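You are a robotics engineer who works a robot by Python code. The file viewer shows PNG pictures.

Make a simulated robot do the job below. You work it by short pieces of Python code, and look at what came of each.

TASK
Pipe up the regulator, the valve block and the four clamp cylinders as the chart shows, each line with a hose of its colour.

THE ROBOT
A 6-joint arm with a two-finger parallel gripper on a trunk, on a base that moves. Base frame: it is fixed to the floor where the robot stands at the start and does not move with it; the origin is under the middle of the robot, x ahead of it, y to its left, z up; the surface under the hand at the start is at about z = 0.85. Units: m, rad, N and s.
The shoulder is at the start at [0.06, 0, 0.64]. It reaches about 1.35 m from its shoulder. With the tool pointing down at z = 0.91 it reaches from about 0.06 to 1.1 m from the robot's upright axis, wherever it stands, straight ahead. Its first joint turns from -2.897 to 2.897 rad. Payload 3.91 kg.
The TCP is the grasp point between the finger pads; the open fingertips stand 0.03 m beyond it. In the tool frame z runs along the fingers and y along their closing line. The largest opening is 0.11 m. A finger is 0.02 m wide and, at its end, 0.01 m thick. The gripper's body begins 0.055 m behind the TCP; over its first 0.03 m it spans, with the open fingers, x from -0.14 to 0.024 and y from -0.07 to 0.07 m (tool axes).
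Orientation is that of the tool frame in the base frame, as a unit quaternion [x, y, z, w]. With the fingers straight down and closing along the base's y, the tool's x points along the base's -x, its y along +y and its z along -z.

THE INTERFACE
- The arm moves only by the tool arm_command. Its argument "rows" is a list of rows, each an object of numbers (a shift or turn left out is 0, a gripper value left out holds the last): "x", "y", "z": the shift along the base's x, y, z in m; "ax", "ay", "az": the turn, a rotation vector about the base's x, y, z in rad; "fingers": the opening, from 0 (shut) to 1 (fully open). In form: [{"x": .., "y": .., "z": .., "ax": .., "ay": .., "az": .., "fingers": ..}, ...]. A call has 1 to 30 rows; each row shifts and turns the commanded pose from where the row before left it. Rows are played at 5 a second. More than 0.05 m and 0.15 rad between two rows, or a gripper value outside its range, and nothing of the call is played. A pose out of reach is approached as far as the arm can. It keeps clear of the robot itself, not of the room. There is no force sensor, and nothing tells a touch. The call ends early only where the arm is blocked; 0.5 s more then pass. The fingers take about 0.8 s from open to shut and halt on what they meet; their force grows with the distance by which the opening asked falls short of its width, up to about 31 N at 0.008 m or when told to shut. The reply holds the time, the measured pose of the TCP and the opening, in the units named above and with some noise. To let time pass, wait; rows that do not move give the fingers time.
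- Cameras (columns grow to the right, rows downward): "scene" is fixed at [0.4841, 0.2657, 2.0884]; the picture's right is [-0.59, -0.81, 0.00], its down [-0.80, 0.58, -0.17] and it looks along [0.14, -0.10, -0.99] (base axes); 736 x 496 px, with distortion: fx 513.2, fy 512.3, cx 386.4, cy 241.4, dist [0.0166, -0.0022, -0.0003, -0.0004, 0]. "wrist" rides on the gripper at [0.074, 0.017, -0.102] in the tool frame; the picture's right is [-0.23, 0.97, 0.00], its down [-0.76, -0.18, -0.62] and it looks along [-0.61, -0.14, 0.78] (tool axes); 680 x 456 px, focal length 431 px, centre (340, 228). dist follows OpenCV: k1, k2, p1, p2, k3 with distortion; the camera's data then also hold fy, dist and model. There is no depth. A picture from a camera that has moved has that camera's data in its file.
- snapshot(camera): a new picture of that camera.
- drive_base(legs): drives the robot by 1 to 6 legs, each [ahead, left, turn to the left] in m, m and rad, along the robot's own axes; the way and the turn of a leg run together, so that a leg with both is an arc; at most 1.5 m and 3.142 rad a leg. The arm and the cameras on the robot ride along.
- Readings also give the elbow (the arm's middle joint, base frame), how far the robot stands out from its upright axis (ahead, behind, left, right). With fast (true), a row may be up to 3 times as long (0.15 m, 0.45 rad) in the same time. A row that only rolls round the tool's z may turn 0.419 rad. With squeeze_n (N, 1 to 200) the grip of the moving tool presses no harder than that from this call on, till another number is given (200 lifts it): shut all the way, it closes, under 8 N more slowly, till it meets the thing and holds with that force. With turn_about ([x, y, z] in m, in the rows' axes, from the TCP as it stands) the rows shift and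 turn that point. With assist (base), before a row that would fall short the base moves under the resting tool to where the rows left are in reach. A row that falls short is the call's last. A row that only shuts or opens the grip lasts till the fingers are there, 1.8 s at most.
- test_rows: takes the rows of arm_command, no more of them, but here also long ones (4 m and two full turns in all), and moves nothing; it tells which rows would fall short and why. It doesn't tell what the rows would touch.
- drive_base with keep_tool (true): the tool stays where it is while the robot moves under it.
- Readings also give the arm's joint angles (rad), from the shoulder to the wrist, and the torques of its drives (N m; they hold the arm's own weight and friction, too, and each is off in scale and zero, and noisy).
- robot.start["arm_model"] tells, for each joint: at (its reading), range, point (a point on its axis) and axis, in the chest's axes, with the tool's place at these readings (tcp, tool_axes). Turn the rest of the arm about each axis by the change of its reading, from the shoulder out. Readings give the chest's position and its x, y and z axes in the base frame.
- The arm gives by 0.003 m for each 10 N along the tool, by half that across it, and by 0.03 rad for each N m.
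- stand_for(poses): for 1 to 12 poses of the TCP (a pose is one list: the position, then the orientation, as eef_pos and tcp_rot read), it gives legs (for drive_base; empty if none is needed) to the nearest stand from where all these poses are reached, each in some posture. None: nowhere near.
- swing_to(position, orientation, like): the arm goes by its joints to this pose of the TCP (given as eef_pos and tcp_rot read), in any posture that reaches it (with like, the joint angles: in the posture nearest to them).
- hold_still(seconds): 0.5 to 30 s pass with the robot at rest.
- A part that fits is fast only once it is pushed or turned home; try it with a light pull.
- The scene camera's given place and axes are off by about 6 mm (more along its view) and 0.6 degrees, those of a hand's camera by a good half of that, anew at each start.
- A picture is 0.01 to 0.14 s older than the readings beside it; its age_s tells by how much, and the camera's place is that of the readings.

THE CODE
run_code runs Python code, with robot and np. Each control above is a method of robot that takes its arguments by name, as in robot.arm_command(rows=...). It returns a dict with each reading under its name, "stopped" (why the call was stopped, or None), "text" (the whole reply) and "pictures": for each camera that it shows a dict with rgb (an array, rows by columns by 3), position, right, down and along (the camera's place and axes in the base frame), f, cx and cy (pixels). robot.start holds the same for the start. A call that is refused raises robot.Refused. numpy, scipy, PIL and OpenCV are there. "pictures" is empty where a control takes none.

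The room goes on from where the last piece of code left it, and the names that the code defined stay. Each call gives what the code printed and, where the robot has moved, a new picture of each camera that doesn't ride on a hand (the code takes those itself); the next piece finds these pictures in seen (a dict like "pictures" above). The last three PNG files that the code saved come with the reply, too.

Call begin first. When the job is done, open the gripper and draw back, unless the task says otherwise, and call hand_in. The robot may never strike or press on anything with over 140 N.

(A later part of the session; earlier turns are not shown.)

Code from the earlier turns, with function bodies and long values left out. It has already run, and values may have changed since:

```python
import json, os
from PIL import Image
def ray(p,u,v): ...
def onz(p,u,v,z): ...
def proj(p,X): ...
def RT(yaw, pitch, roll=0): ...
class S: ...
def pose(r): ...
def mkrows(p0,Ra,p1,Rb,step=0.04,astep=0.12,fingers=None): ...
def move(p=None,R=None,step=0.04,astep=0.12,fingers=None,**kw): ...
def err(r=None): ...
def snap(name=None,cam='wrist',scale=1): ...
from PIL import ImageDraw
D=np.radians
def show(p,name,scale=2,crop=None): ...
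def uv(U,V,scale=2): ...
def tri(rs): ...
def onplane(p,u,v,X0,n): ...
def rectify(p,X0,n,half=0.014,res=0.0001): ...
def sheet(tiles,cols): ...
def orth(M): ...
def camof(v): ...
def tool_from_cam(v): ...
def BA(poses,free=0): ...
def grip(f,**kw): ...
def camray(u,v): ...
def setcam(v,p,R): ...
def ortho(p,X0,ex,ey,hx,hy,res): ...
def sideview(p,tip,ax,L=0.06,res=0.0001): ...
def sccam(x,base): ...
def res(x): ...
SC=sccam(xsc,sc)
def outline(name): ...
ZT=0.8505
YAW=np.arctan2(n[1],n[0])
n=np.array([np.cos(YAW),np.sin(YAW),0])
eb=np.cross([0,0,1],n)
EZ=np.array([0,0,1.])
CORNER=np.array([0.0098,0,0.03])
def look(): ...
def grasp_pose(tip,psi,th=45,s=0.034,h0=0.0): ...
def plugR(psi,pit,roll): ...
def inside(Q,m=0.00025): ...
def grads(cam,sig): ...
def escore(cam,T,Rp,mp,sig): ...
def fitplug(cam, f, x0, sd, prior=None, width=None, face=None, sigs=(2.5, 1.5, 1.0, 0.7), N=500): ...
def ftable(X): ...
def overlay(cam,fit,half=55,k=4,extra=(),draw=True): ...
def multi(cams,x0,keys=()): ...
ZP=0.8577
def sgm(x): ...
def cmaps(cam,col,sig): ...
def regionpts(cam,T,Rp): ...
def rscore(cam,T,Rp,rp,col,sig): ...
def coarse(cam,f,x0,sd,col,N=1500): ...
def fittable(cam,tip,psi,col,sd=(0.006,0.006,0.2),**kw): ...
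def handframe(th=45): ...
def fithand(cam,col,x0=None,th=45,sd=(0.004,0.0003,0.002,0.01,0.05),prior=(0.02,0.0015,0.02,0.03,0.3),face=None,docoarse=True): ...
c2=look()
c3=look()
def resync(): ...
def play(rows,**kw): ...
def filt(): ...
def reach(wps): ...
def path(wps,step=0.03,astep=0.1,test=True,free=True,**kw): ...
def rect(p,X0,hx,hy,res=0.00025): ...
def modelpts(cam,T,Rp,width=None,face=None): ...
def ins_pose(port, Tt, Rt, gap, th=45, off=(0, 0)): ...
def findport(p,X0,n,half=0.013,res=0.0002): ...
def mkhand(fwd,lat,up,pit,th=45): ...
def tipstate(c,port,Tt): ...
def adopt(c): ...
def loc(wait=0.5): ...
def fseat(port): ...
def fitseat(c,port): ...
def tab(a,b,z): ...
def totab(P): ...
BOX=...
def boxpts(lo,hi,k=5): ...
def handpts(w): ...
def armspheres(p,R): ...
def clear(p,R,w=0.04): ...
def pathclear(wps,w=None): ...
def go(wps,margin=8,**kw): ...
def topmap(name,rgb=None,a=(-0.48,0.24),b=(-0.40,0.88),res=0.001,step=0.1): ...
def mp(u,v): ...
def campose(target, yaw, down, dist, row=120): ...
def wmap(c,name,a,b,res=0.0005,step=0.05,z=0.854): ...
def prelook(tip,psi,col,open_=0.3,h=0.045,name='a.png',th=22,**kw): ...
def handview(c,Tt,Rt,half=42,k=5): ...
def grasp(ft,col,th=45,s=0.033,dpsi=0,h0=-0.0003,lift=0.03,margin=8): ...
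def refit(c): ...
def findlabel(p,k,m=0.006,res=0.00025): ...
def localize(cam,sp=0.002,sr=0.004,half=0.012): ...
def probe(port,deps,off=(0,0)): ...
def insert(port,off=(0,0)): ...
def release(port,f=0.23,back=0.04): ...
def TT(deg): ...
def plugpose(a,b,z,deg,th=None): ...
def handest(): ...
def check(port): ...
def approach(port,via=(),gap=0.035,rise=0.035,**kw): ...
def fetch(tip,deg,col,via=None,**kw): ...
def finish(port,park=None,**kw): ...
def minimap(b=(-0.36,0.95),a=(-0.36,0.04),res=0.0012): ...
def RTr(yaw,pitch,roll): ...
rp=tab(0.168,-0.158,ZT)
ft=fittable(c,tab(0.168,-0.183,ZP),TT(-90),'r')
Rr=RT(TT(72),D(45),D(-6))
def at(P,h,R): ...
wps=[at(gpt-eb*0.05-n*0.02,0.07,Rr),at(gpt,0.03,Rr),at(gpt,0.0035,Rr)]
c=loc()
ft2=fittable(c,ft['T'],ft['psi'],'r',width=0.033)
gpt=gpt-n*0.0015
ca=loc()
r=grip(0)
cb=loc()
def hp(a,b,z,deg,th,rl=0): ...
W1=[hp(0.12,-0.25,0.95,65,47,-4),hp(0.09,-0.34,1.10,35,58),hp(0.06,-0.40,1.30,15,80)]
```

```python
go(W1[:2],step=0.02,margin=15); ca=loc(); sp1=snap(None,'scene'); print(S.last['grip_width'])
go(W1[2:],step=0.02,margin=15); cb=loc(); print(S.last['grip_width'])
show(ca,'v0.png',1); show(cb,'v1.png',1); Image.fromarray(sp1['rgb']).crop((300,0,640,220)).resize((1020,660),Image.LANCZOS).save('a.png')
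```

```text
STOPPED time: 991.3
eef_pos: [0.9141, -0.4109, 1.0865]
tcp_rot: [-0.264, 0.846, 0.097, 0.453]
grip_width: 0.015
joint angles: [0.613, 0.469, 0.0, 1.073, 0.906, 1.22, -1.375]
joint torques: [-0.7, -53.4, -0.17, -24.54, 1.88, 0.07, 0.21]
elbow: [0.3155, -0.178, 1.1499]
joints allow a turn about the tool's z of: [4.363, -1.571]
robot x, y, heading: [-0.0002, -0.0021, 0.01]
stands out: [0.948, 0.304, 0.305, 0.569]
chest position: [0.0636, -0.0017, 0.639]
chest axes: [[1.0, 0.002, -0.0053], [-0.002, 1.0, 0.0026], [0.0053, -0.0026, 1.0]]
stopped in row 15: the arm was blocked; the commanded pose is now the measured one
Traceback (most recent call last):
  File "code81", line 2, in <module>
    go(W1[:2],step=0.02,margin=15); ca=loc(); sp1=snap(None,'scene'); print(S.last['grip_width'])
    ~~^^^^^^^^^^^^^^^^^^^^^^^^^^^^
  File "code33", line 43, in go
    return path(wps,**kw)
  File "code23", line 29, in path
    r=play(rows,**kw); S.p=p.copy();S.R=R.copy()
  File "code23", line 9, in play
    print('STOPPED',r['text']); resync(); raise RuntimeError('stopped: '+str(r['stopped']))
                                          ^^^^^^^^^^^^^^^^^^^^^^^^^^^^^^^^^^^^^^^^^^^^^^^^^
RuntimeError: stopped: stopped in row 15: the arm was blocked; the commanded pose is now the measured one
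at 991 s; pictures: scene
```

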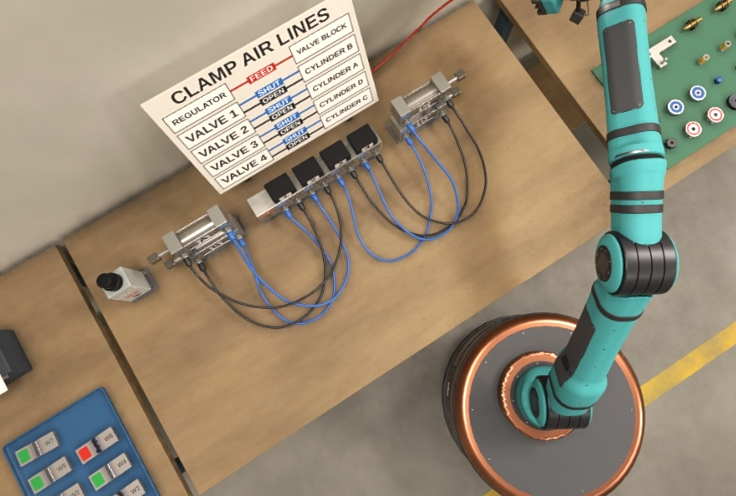

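```python
S.last=robot.hold_still(seconds=1); print(S.last['text'])
c=look(); show(c,'v0.png',2)
sp1=snap(None,'scene'); Image.fromarray(sp1['rgb']).crop((300,0,736,300)).resize((1308,900),Image.LANCZOS).save('a.png')
print(totab(S.p+S.R@CORNER),clear(S.p,S.R,0.015)[:6]); print({k:totab(v[0][0]) for k,v in armspheres(S.p,S.R).items()})
```

```text
time: 992.3
eef_pos: [0.9145, -0.412, 1.0853]
tcp_rot: [-0.263, 0.844, 0.096, 0.458]
grip_width: 0.015
joint angles: [0.614, 0.469, 0.0, 1.08, 0.918, 1.213, -1.386]
joint torques: [-1.21, -48.23, -0.4, -22.99, 1.35, 0.13, 0.26]
elbow: [0.3155, -0.178, 1.1499]
robot x, y, heading: [-0.0002, -0.0021, 0.01]
stands out: [0.948, 0.305, 0.305, 0.569]
chest position: [0.0631, -0.0015, 0.6391]
chest axes: [[1.0, 0.002, -0.0045], [-0.002, 1.0, 0.0024], [0.0045, -0.0024, 1.0]]
[ 0.1046 -0.3309  1.0614] [(95, 'copper', 'wall'), (103, 'fing', 'wall'), (130, 'body', 'wall'), (135, 'upper', 'table'), (142, 'box', 'wall'), (158, 'fing', 'rodR')]
{'wrist': array([-0.0517, -0.4343,  1.2035]), 'fore': array([-0.5212, -0.156 ,  1.144 ]), 'upper': array([-0.7924,  0.0047,  0.64  ])}
at 992 s; pictures: scene, v0.png, a.png
```

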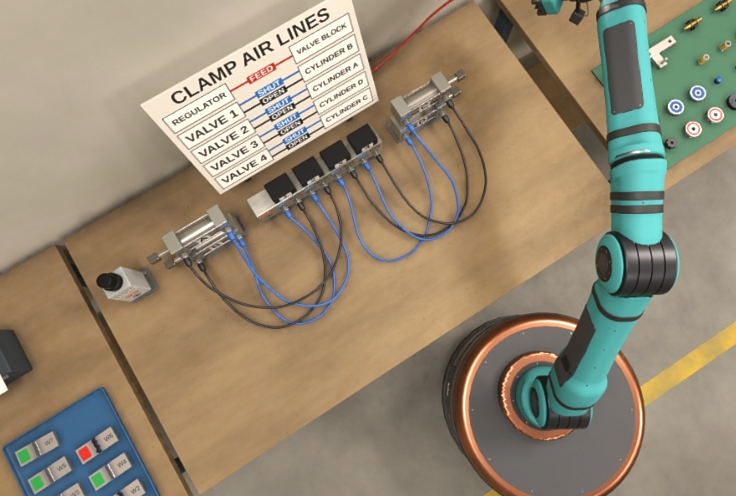

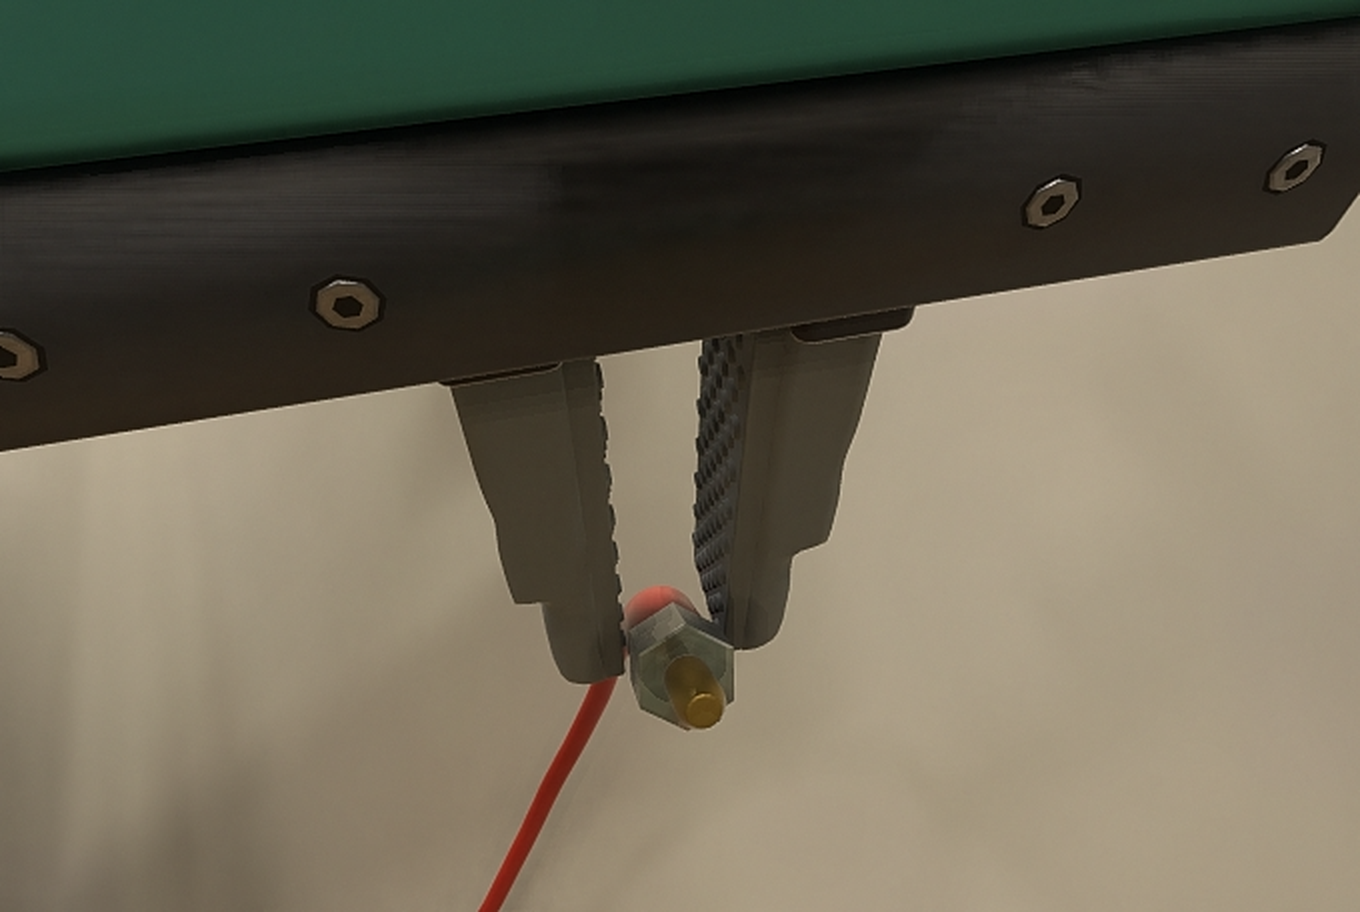

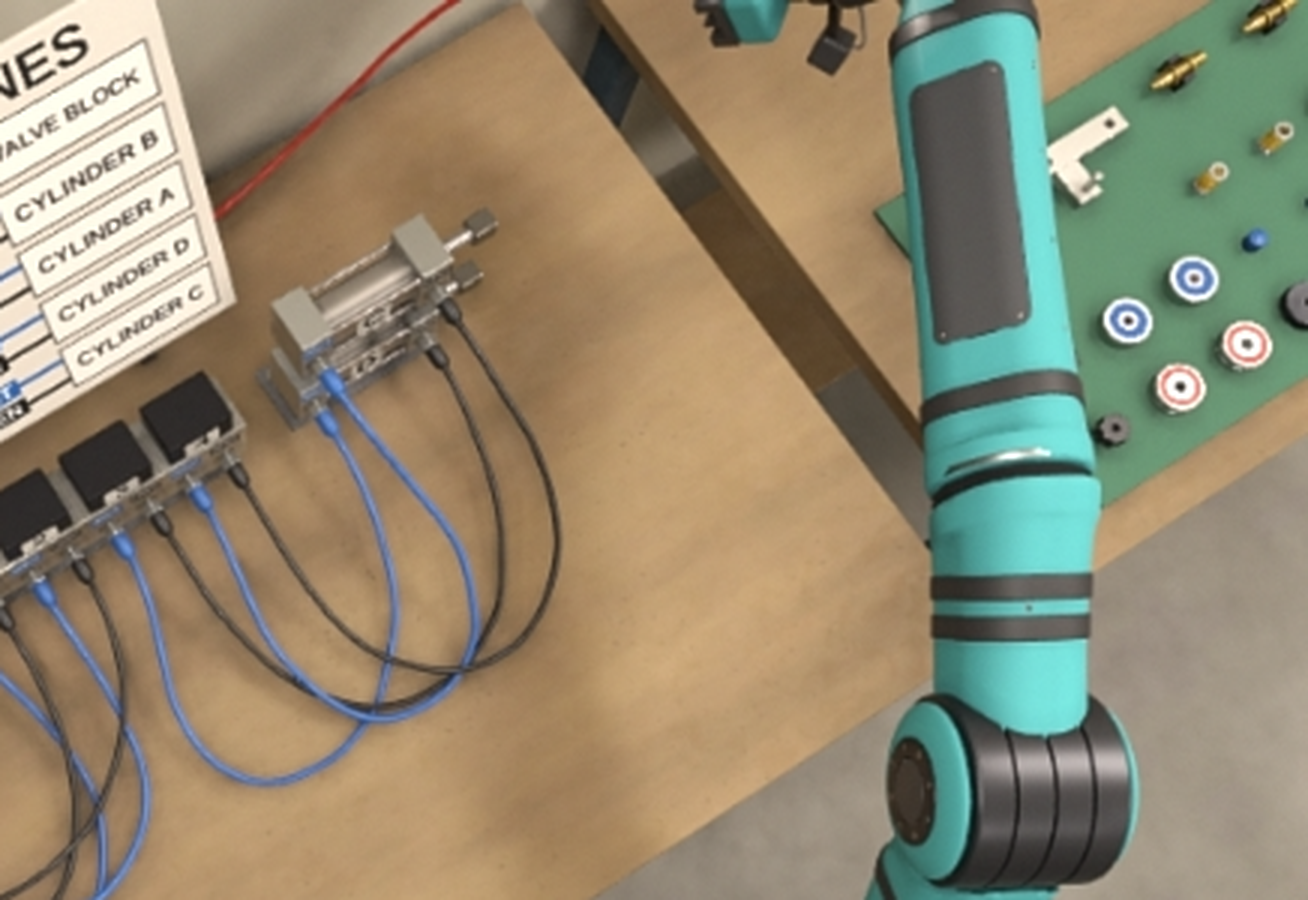

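```python
cc=setcam(c3,*tool_from_cam(c3))
im=Image.fromarray(cc['rgb']).resize((1360,912),Image.LANCZOS); d=ImageDraw.Draw(im)
for nm,X in (('W',S.p-0.205*S.R[:,2]),('F',S.p+S.R@CORNER),('C',S.p+S.R@[-0.15,0,-0.09])):
    q=proj(cc,X)*2; print(nm,q); d.ellipse((q[0]-6,q[1]-6,q[0]+6,q[1]+6),outline='red')
im.rotate(180).save('a.png'); show(c2,'b.png',2)
print(os.listdir('pics')[-5:],len(os.listdir('pics')))
```

```text
W [754.6078 -83.2815]
F [ 978.7462 -511.058 ]
C [1027.8776 -201.3983]
['523_wrist.png', '840_scene.png', '238_wrist.json', '793_scene.json', '1299_wrist.png'] 906
at 992 s; pictures: a.png, b.png
```

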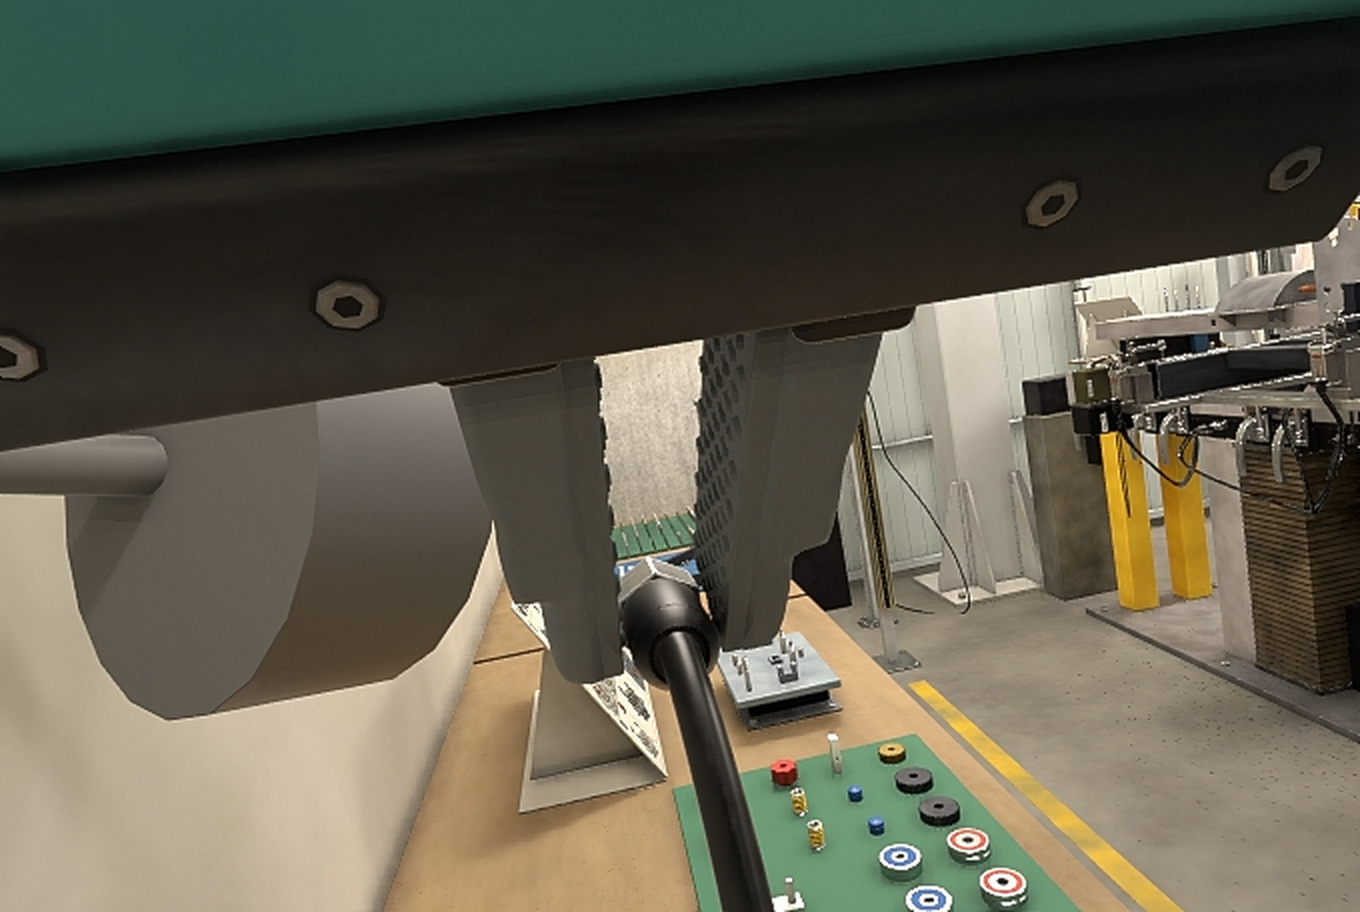

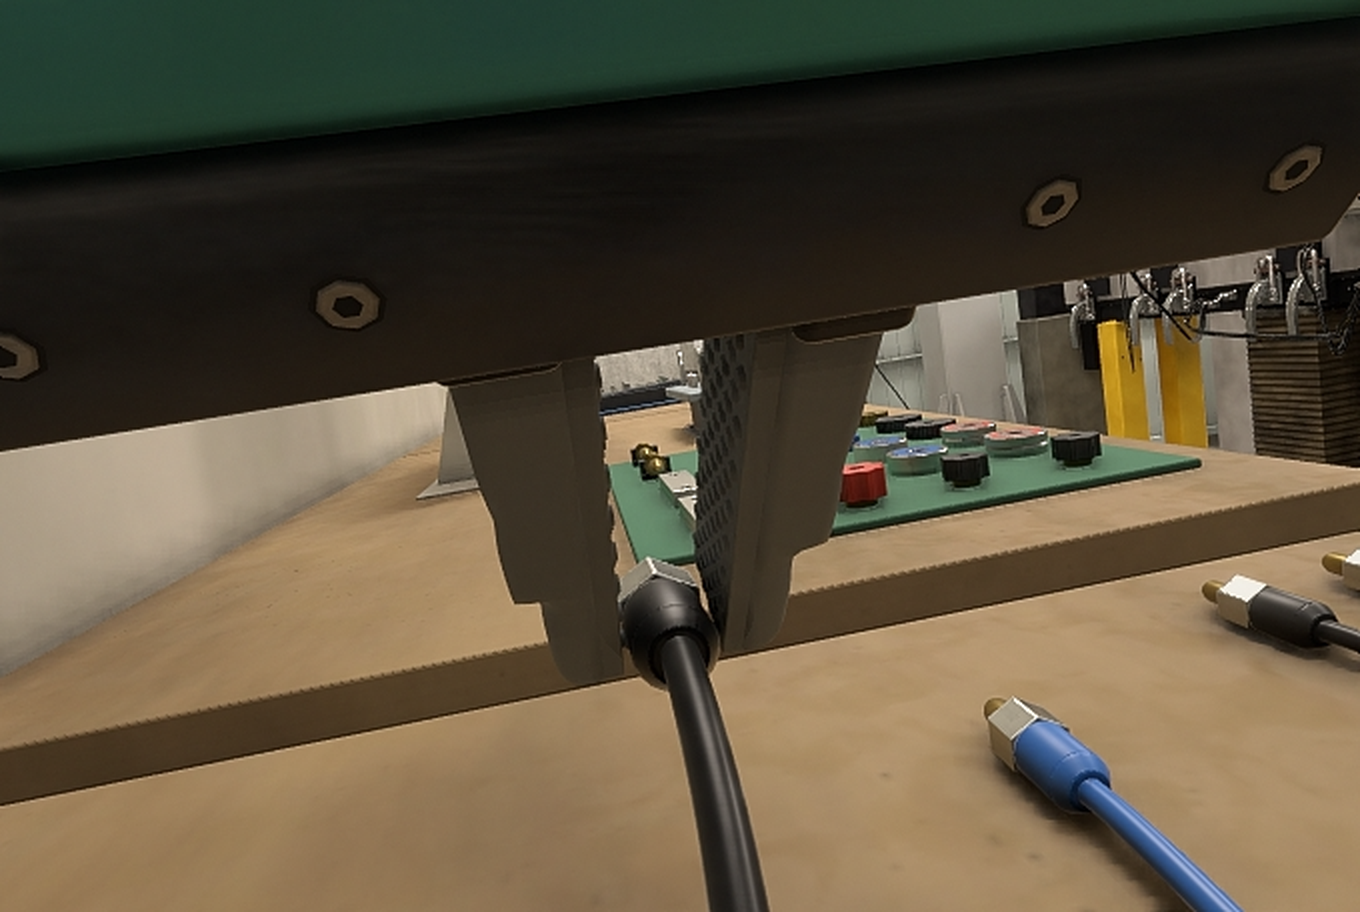

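```python
print(totab(cc['position']))
for nm,(U,V) in {'rod end':(160,465),'rear bottom':(170,720),'rear near':(318,450),'rear far':(66,510),'front bottom':(400,679),'front rim':(493,520),'rod left':(0,470)}.items():
    o,d=ray(cc,*uv(U,V)); dd=np.array([d@n,d@eb,d[2]]); o_=totab(o)
    print(nm,[np.round(o_+dd*(b-o_[1])/dd[1],3) for b in (-0.30,-0.36,-0.42,-0.48)])
pb,Rb=hp(0.09,-0.34,1.10,35,58)
cp=totab(pb+handpts(0.015)['copper']@Rb.T); print('copper at the block',cp.min(0),cp.max(0)); print('wrist',totab(pb-0.205*Rb[:,2]))
cp=totab(S.p+handpts(0.015)['copper']@S.R.T); print('copper now',cp.min(0),cp.max(0))
```

```text
[-0.0948  0.1154  1.6268]
rod end [array([ 0.09 , -0.3  ,  1.612]), array([ 0.117, -0.36 ,  1.609]), array([ 0.143, -0.42 ,  1.607]), array([ 0.17 , -0.48 ,  1.605])]
rear bottom [array([ 0.111, -0.3  ,  1.494]), array([ 0.141, -0.36 ,  1.475]), array([ 0.17 , -0.42 ,  1.456]), array([ 0.2  , -0.48 ,  1.436])]
rear near [array([ 0.021, -0.3  ,  1.607]), array([ 0.038, -0.36 ,  1.604]), array([ 0.055, -0.42 ,  1.601]), array([ 0.072, -0.48 ,  1.598])]
rear far [array([ 0.133, -0.3  ,  1.598]), array([ 0.166, -0.36 ,  1.594]), array([ 0.199, -0.42 ,  1.59 ]), array([ 0.232, -0.48 ,  1.586])]
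front bottom [array([ 0.006, -0.3  ,  1.492]), array([ 0.02 , -0.36 ,  1.473]), array([ 0.035, -0.42 ,  1.453]), array([ 0.05 , -0.48 ,  1.434])]
front rim [array([-0.051, -0.3  ,  1.56 ]), array([-0.045, -0.36 ,  1.551]), array([-0.038, -0.42 ,  1.541]), array([-0.032, -0.48 ,  1.531])]
rod left [array([ 0.155, -0.3  ,  1.621]), array([ 0.191, -0.36 ,  1.62 ]), array([ 0.228, -0.42 ,  1.619]), array([ 0.264, -0.48 ,  1.618])]
copper at the block [-0.0092 -0.4058  1.234 ] [ 0.1167 -0.2822  1.3203]
wrist [-0.069  -0.4513  1.2328]
copper now [ 0.0046 -0.382   1.191 ] [ 0.131  -0.2578  1.2852]
at 992 s; pictures: none, as the robot has not moved
```

```python
cc=setcam(c3,*c3['read']); print(totab(cc['position']))
for nm,(U,V) in {'rod end':(160,465),'rear bottom':(170,720),'rear near':(318,450),'rear far':(66,510),'front bottom':(400,679),'front rim':(493,520),'rod left':(0,470)}.items():
    o,d=ray(cc,*uv(U,V)); dd=np.array([d@n,d@eb,d[2]]); o_=totab(o)
    print(nm,[np.round(o_+dd*(b-o_[1])/dd[1],3) for b in (-0.30,-0.36,-0.42,-0.48,-0.56)])
```

```text
[-0.0812  0.0764  1.3846]
rod end [array([ 0.094, -0.3  ,  1.377]), array([ 0.122, -0.36 ,  1.376]), array([ 0.15 , -0.42 ,  1.374]), array([ 0.178, -0.48 ,  1.373]), array([ 0.216, -0.56 ,  1.372])]
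rear bottom [array([ 0.115, -0.3  ,  1.27 ]), array([ 0.146, -0.36 ,  1.252]), array([ 0.178, -0.42 ,  1.234]), array([ 0.209, -0.48 ,  1.215]), array([ 0.251, -0.56 ,  1.191])]
rear near [array([ 0.031, -0.3  ,  1.371]), array([ 0.049, -0.36 ,  1.369]), array([ 0.067, -0.42 ,  1.367]), array([ 0.085, -0.48 ,  1.365]), array([ 0.109, -0.56 ,  1.362])]
rear far [array([ 0.134, -0.3  ,  1.366]), array([ 0.168, -0.36 ,  1.363]), array([ 0.203, -0.42 ,  1.359]), array([ 0.237, -0.48 ,  1.356]), array([ 0.283, -0.56 ,  1.352])]
front bottom [array([ 0.019, -0.3  ,  1.267]), array([ 0.035, -0.36 ,  1.248]), array([ 0.051, -0.42 ,  1.23 ]), array([ 0.067, -0.48 ,  1.211]), array([ 0.088, -0.56 ,  1.186])]
front rim [array([-0.034, -0.3  ,  1.328]), array([-0.026, -0.36 ,  1.319]), array([-0.019, -0.42 ,  1.31 ]), array([-0.011, -0.48 ,  1.301]), array([-0.001, -0.56 ,  1.289])]
rod left [array([ 0.155, -0.3  ,  1.386]), array([ 0.192, -0.36 ,  1.387]), array([ 0.23 , -0.42 ,  1.387]), array([ 0.267, -0.48 ,  1.387]), array([ 0.317, -0.56 ,  1.387])]
at 992 s; pictures: none, as the robot has not moved
```

```python
go([hp(0.115,-0.28,0.99,55,50,-3),hp(0.11,-0.27,0.92,68,45,-4)],step=0.012,margin=15)
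BOX['fan']=([-0.07,-0.8,1.19],[0.25,-0.28,1.65])
print(clear(S.p,S.R,0.015)[:4]); c=loc(); print(S.last['joint torques'],(c['read'][0]-S.p)*1000)
go([hp(0.11,-0.27,0.87,70,45,-2),hp(0.11,-0.27,ZT+0.0045,70,45,-2)],step=0.006,margin=12); ca=loc(); print(S.last['joint torques'])
show(ca,'v0.png',1.5)
```

```text
[(33, 'wrist', 'fan'), (44, 'copper', 'fan'), (48, 'fore', 'fan'), (68, 'copper', 'rodR')]
[-1.96, -54.78, -0.33, -22.3, 1.22, 0.55, 0.23] [-0.8198  0.3729  0.2575]
[-1.26, -55.06, -0.46, -21.6, 1.2, 0.61, 0.17]
at 999 s; pictures: scene, v0.png
```

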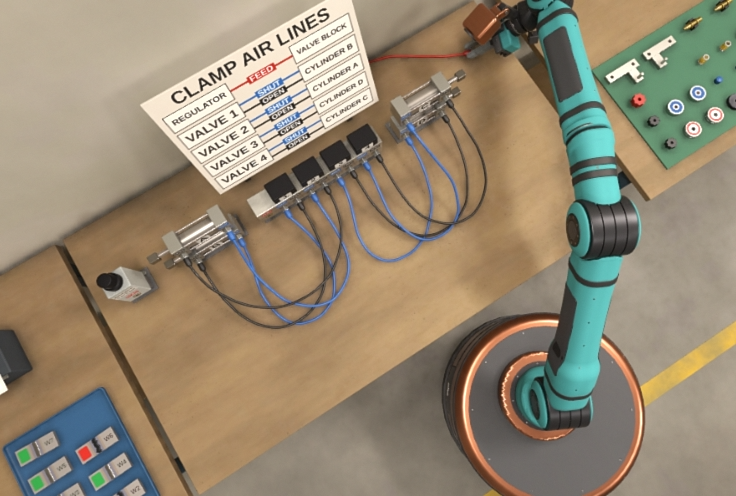

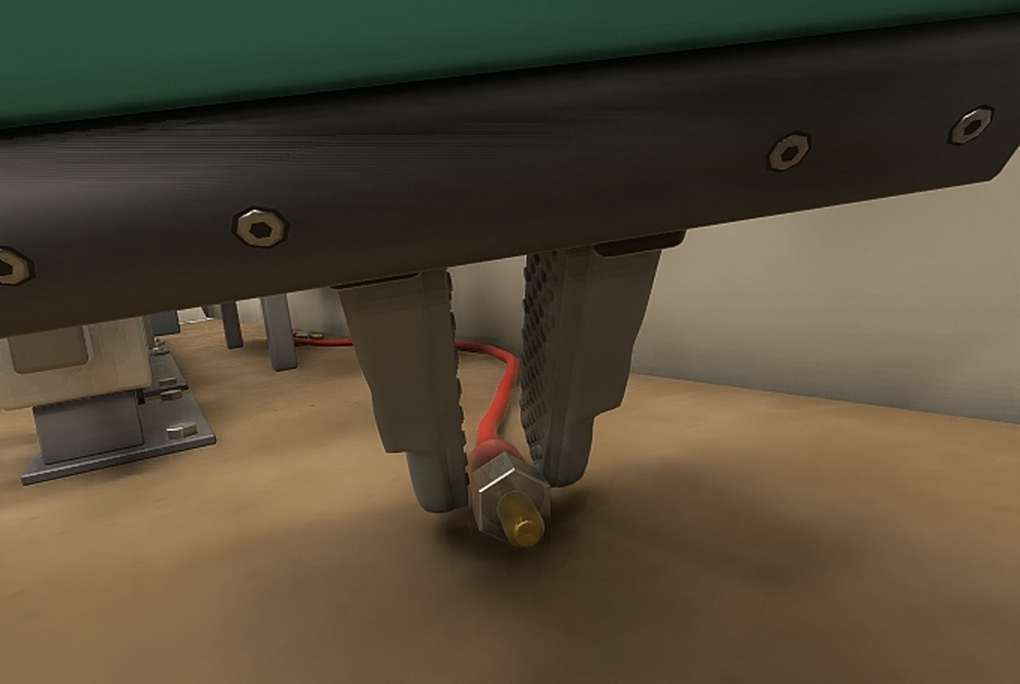

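```python
move(S.p-EZ*0.001); grip(0.3)
go([hp(0.11,-0.27,0.90,68,45,-2),hp(0.05,-0.30,0.925,45,45),hp(-0.15,-0.29,0.95,10,45),hp(-0.30,-0.2,1.05,0,55)],step=0.025,margin=15)
grip(1)
X=tab(0.1,-0.45,1.37); fans=[]
for yw,dn,ds in ((-30,-18,0.68),(-55,-8,0.68)):
    w=campose(X,TT(yw),dn,ds,row=140); print(totab(w[0]),clear(*w,0.11)[:2])
    go([w],margin=30); fans.append(loc())
show(fans[0],'v0.png',2); show(fans[1],'v1.png',2)
```

```text
[-0.3296 -0.1313  1.2149] [(269, 'fing', 'fan'), (280, 'cam', 'table')]
[-0.1655  0.0358  1.3096] [(170, 'fing', 'chart'), (199, 'copper', 'chart')]
at 1014 s; pictures: scene, v0.png, v1.png
```

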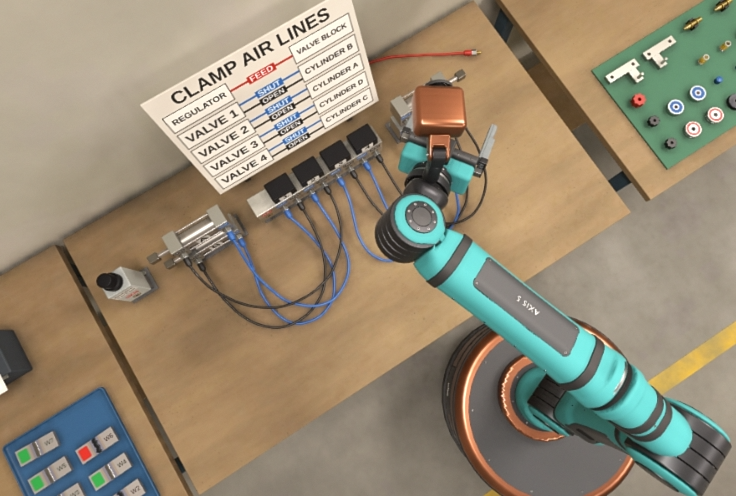

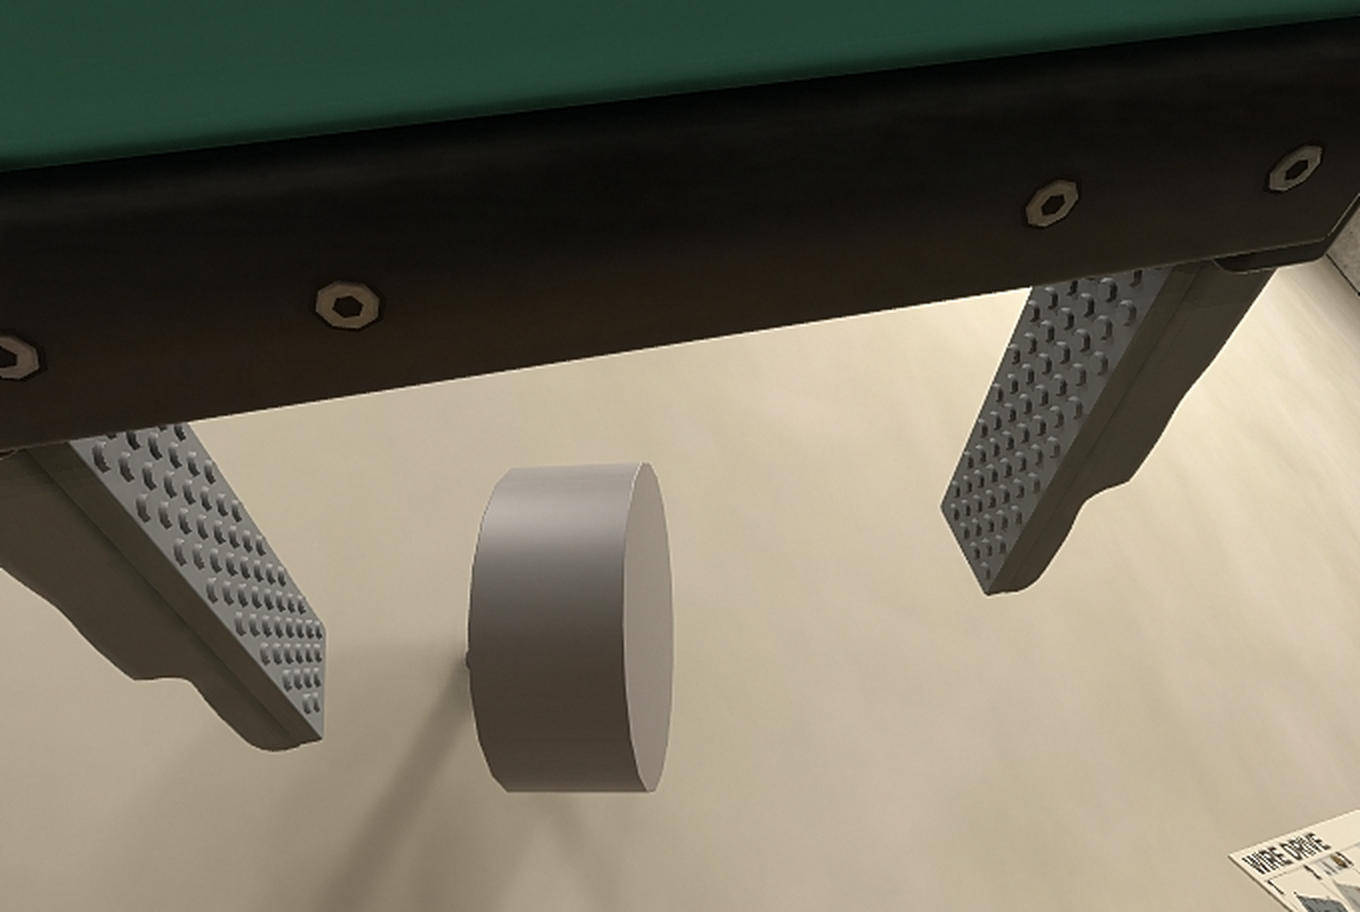

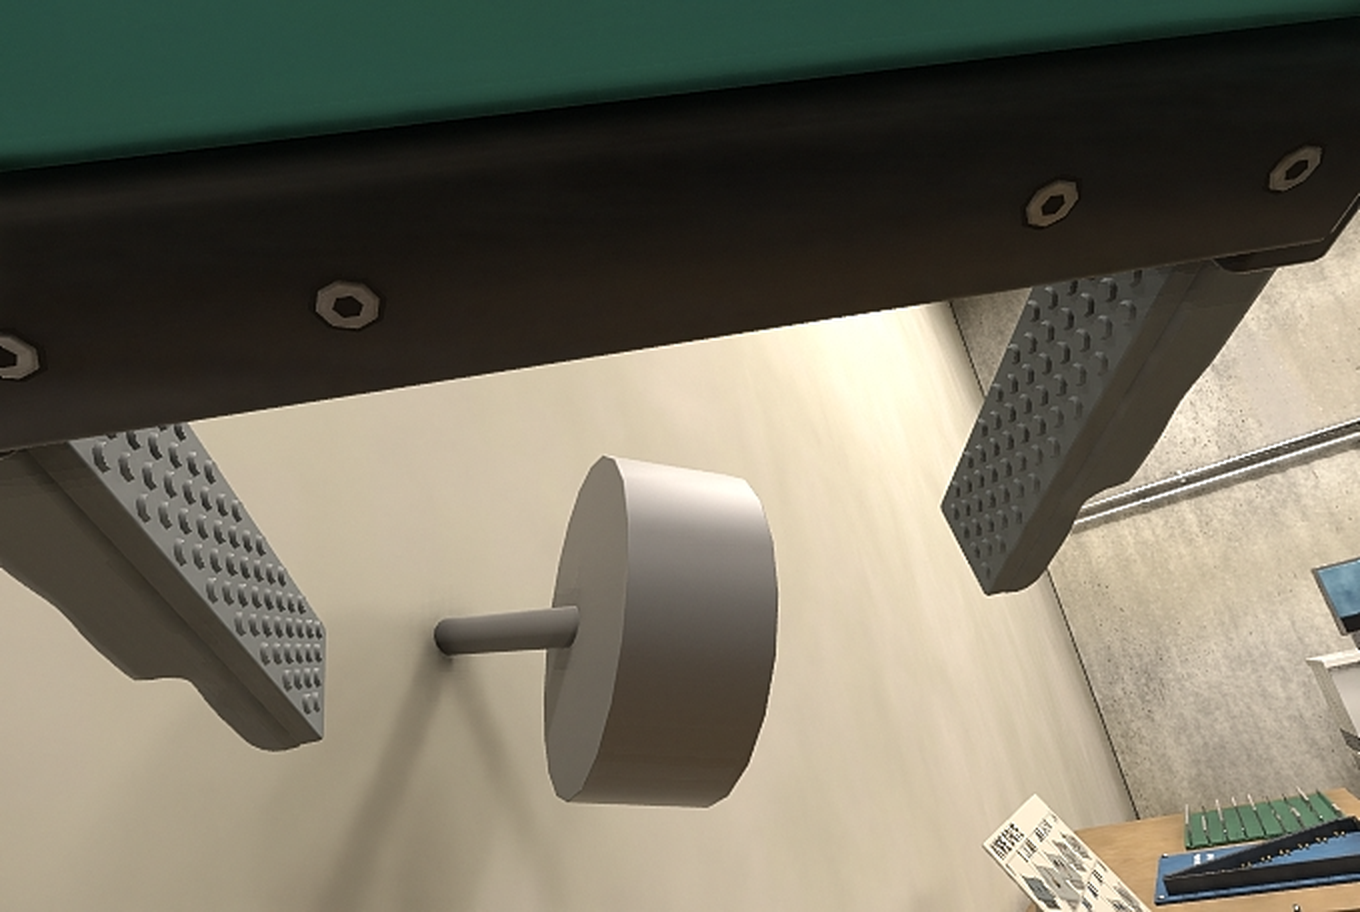

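```python
for nm,(a,b) in {'rt':((510,469),(608,456)),'rb':((507,791),(568,801)),'ft':((645,462),(748,480)),'fb':((652,792),(714,806))}.items():
    print(nm,totab(tri([ray(fans[0],*uv(*a)),ray(fans[1],*uv(*b))])))
print('rod at wall',totab(onplane(fans[1],*uv(440,638),tab(0.229,0,0),n)))
print('rear bottom, old and new',totab(tri([ray(cc,*uv(170,720)),ray(fans[0],*uv(507,791))])),totab(tri([ray(cc,*uv(400,679)),ray(fans[0],*uv(652,792))])))
print('near rear rim',totab(tri([ray(cc,*uv(318,450)),ray(fans[1],*uv(626,600))])))
```

```text
rt [ 0.0404 -0.2985  1.4635]
rb [ 0.1162 -0.3007  1.2699]
ft [-0.0215 -0.3645  1.4376]
fb [ 0.0579 -0.3693  1.2469]
rod at wall [ 0.229  -0.3303  1.397 ]
rear bottom, old and new [ 0.115  -0.3003  1.2701] [ 0.0357 -0.3572  1.2462]
near rear rim [ 0.0246 -0.2659  1.3689]
at 1014 s; pictures: none, as the robot has not moved
```

```python
BOX['fan']=([-0.068,-0.445,1.232],[0.25,-0.222,1.48])
grip(0.3)
tip=tab(0.10,-0.297,ZP)
go([hp(-0.25,-0.15,1.10,0,50),hp(-0.12,-0.29,0.96,15,42),hp(0.04,-0.32,0.93,50,35),hp(0.10,-0.305,0.905,68,28)],step=0.03,margin=20)
c=loc(); ft=fittable(c,tip,TT(-110),'r',width=0.033); print(ft['score'],ft['cs'],totab(ft['T']),np.degrees(ft['psi']-YAW))
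Image.fromarray(overlay(c,ft,110,3)).save('a.png')
W2=[hp(0.115,-0.235,0.95,50,47),hp(0.11,-0.16,1.03,15,52),hp(0.10,-0.11,1.12,0,62),hp(0.07,-0.105,1.32,0,85),hp(0.02,-0.105,1.50,0,98),hp(-0.02,-0.105,1.60,0,100)]
for w in W2: print(clear(*w,0.015)[:3])
```

```text
2.3472916859147084 1.9605341259137419 [ 0.096  -0.2943  0.8577] -119.47426393330318
[(49, 'wrist', 'fan'), (56, 'copper', 'fan'), (57, 'body', 'rodR')]
[(-14, 'wrist', 'fan'), (2, 'fore', 'fan'), (26, 'copper', 'fan')]
[(47, 'wrist', 'fan'), (57, 'body', 'fan'), (67, 'fore', 'fan')]
[(59, 'body', 'fan'), (60, 'wrist', 'fan'), (87, 'box', 'fan')]
[(59, 'body', 'fan'), (86, 'wrist', 'fan'), (95, 'fing', 'fan')]
[(113, 'body', 'fan'), (132, 'cam', 'fan'), (138, 'wrist', 'fan')]
at 1024 s; pictures: scene, a.png
```

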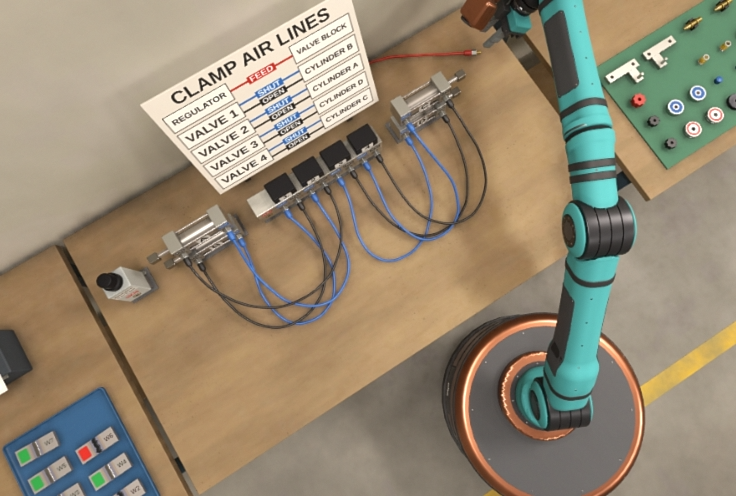

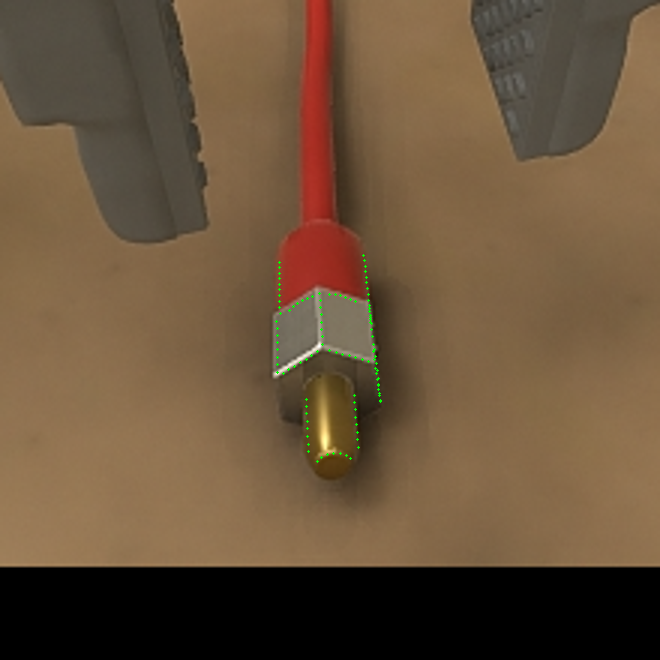

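```python
del BOX['fan']
FA,FB=np.array([0.078,-0.300,1.367]),np.array([0.014,-0.368,1.341])
def fandist(Y):
    ax=FB-FA; L=np.linalg.norm(ax); ax=ax/L; t_=(Y-FA)@ax; r=np.linalg.norm(Y-FA-t_[:,None]*ax,axis=1)
    d1=np.hypot(np.maximum(r-0.115,0),np.maximum(np.maximum(-t_-0.005,t_-L-0.005),0))
    R2=np.array([0.229,-0.33,1.397]); ax=R2-FA; t_=np.clip((Y-FA)@ax/(ax@ax),0,1); d2=np.linalg.norm(Y-FA-t_[:,None]*ax,axis=1)-0.018
    return np.minimum(d1,d2)
_clear=clear
def clear(p,R,w=0.04):
    out=_clear(p,R,w); parts={k:(p+v@R.T,0) for k,v in handpts(w).items()}; parts.update(armspheres(p,R))
    for k,(X,r) in parts.items(): out.append((round(float(fandist(totab(X)).min()-r)*1000),k,'fan'))
    return sorted(out)
print('at the block',clear(pb,Rb,0.015)[:2],'where it stopped',clear(*hp(0.1046,-0.331,1.061,41,55),0.015)[:2])
psi=ft['psi']+np.pi; gpt=ft['T']-ft['R'][:,0]*0.029; Rr=RT(psi,D(45))
go([at(gpt,0.03,Rr)],step=0.015,margin=15); go([at(gpt,0.0005,Rr)],step=0.006,margin=15); ca=loc(); print(S.last['joint torques'])
print(grip(0)['grip_width']); go([at(gpt,0.03,Rr)],step=0.012,margin=15); cb=loc()
W2=[hp(0.115,-0.255,0.955,35,47),hp(0.11,-0.23,1.015,8,48),hp(0.11,-0.11,1.03,0,50),hp(0.10,-0.10,1.13,0,62),hp(0.07,-0.10,1.32,0,85),hp(0.02,-0.10,1.50,0,98),hp(-0.02,-0.10,1.60,0,100)]
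for w in W2: print(clear(*w,0.015)[:3])
print(pathclear(W2),reach(W2))
sheet([np.array(Image.fromarray(x['rgb']).rotate(180).crop((190,200,490,440)).resize((600,480),Image.LANCZOS)) for x in (ca,cb)],2).save('a.png')
```

```text
at the block [(0, 'copper', 'fan'), (27, 'box', 'fan')] where it stopped [(0, 'copper', 'fan'), (33, 'wrist', 'fan')]
[-1.39, -54.18, -0.29, -22.12, 1.14, 0.62, 0.15]
0.0145
[(49, 'wrist', 'fan'), (57, 'copper', 'wall'), (60, 'body', 'rodR')]
[(21, 'copper', 'fan'), (29, 'wrist', 'fan'), (45, 'fore', 'fan')]
[(50, 'fing', 'cylR'), (53, 'cam', 'cylR'), (58, 'body', 'cylR')]
[(70, 'copper', 'chart'), (80, 'body', 'chart'), (91, 'copper', 'fan')]
[(59, 'body', 'fan'), (88, 'box', 'fan'), (92, 'fing', 'fan')]
[(112, 'body', 'fan'), (137, 'fing', 'fan'), (149, 'fing', 'chart')]
[(191, 'body', 'fan'), (197, 'cam', 'fan'), (207, 'fing', 'fan')]
(21, 'copper', 'fan') every row is in reach
at 1029 s; pictures: scene, a.png
```

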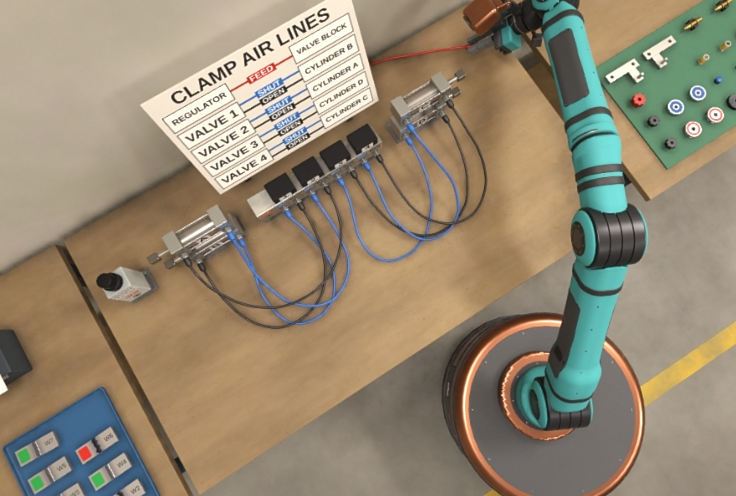

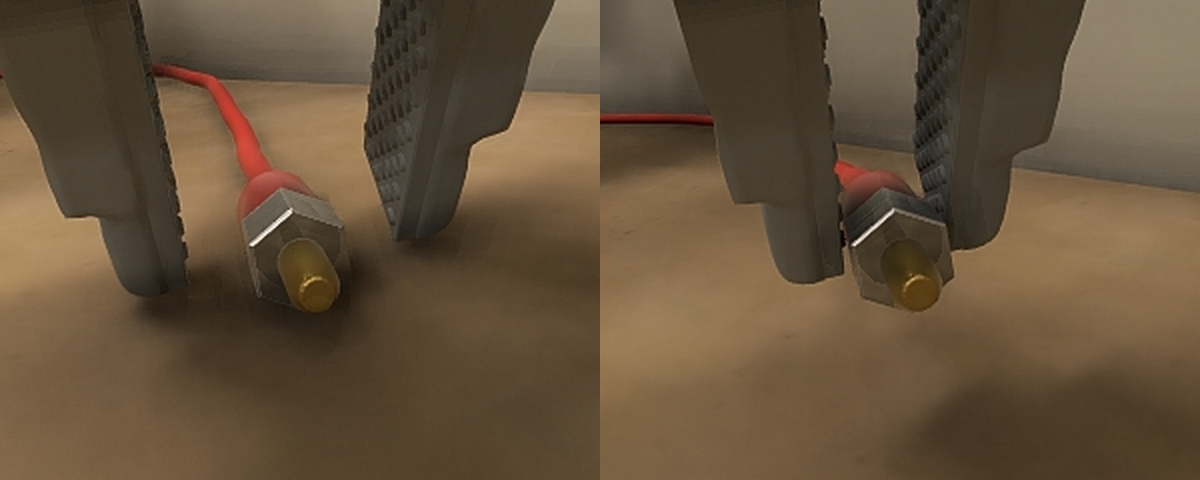

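```python
W2[1]=hp(0.11,-0.225,1.0,8,48); W2[2]=hp(0.11,-0.11,1.02,0,50)
print(pathclear(W2))
go(W2[:4],step=0.012,astep=0.07,margin=20); sp1=snap(None,'scene'); print(S.last['grip_width'])
go(W2[4:5],step=0.015,margin=20); sp2=snap(None,'scene'); c=loc(); print(S.last['grip_width'],S.last['joint torques'])
show(c,'v0.png',1); sheet([x['rgb'][0:260,280:680] for x in (sp1,sp2)],2).resize((1400,455),Image.LANCZOS).save('a.png')
```

```text
(36, 'body', 'rodR')
0.0145
0.0145 [-1.28, -28.24, -0.03, -22.75, 0.24, -0.76, 0.24]
at 1041 s; pictures: scene, v0.png, a.png
```

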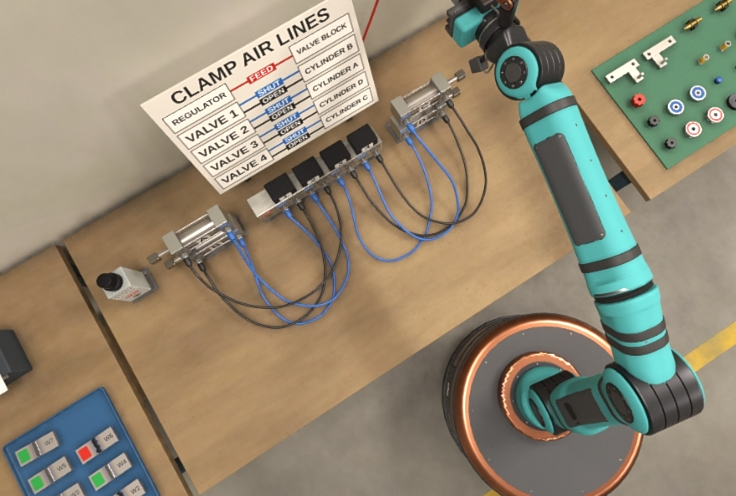

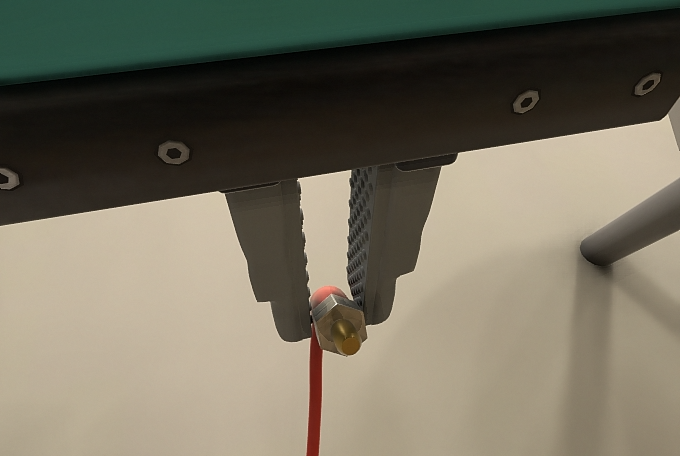

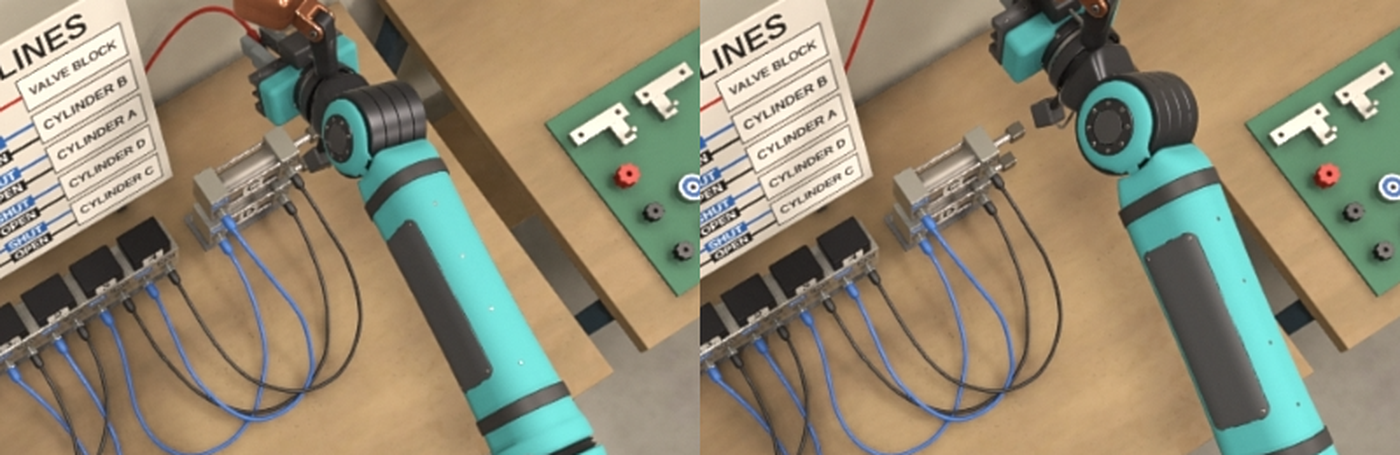

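```python
tiles=[]
for w in (hp(0.06,-0.11,1.42,0,92),hp(0.04,-0.11,1.52,0,98)):
    go([w],step=0.012,margin=20); S.last=robot.hold_still(seconds=1); tiles.append(snap(None,'scene')['rgb'][0:200,300:560]); print(S.last['grip_width'],S.last['joint torques'])
sheet(tiles,2).resize((1300,500),Image.LANCZOS).save('a.png')
```

```text
0.0145 [-1.55, -29.21, 0.0, -22.01, 0.32, -0.77, 0.2]
0.0145 [-0.93, -29.95, -0.35, -20.18, 0.36, -0.76, 0.19]
at 1048 s; pictures: scene, a.png
```

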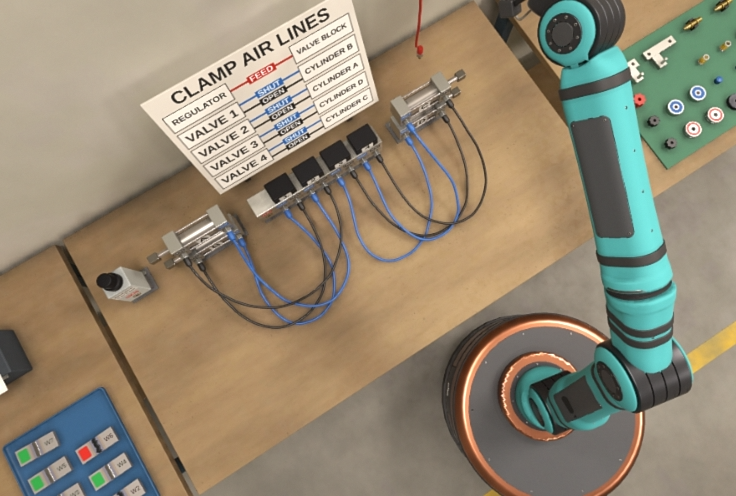

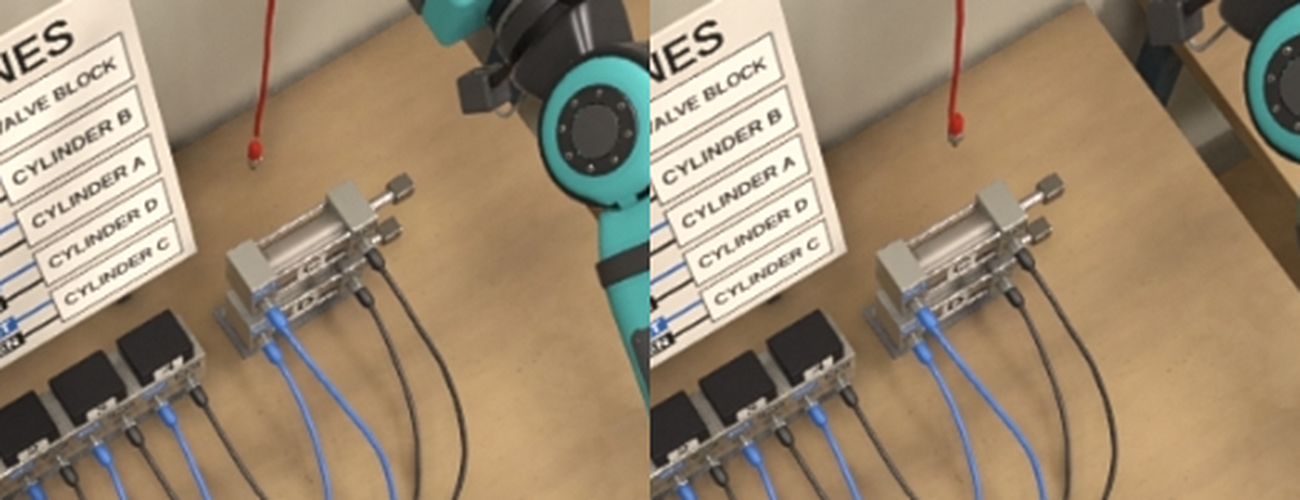

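```python
o,d=ray(SC,421,58); o_=totab(o); dd=np.array([d@n,d@eb,d[2]])
for b in (-0.09,-0.10,-0.11,-0.12): print(o_+dd*(b-o_[1])/dd[1])
W3=[hp(0.0,-0.11,1.62,0,100),hp(-0.05,-0.11,1.66,0,100),hp(-0.25,-0.12,1.66,0,100),hp(-0.36,-0.12,1.60,-40,98)]
print(pathclear(W3),reach(W3))
```

```text
[ 0.0906 -0.09    1.0334]
[ 0.1026 -0.1     1.0063]
[ 0.1145 -0.11    0.9793]
[ 0.1265 -0.12    0.9523]
(118, 'body', 'fan') every row is in reach
at 1050 s; pictures: scene
```

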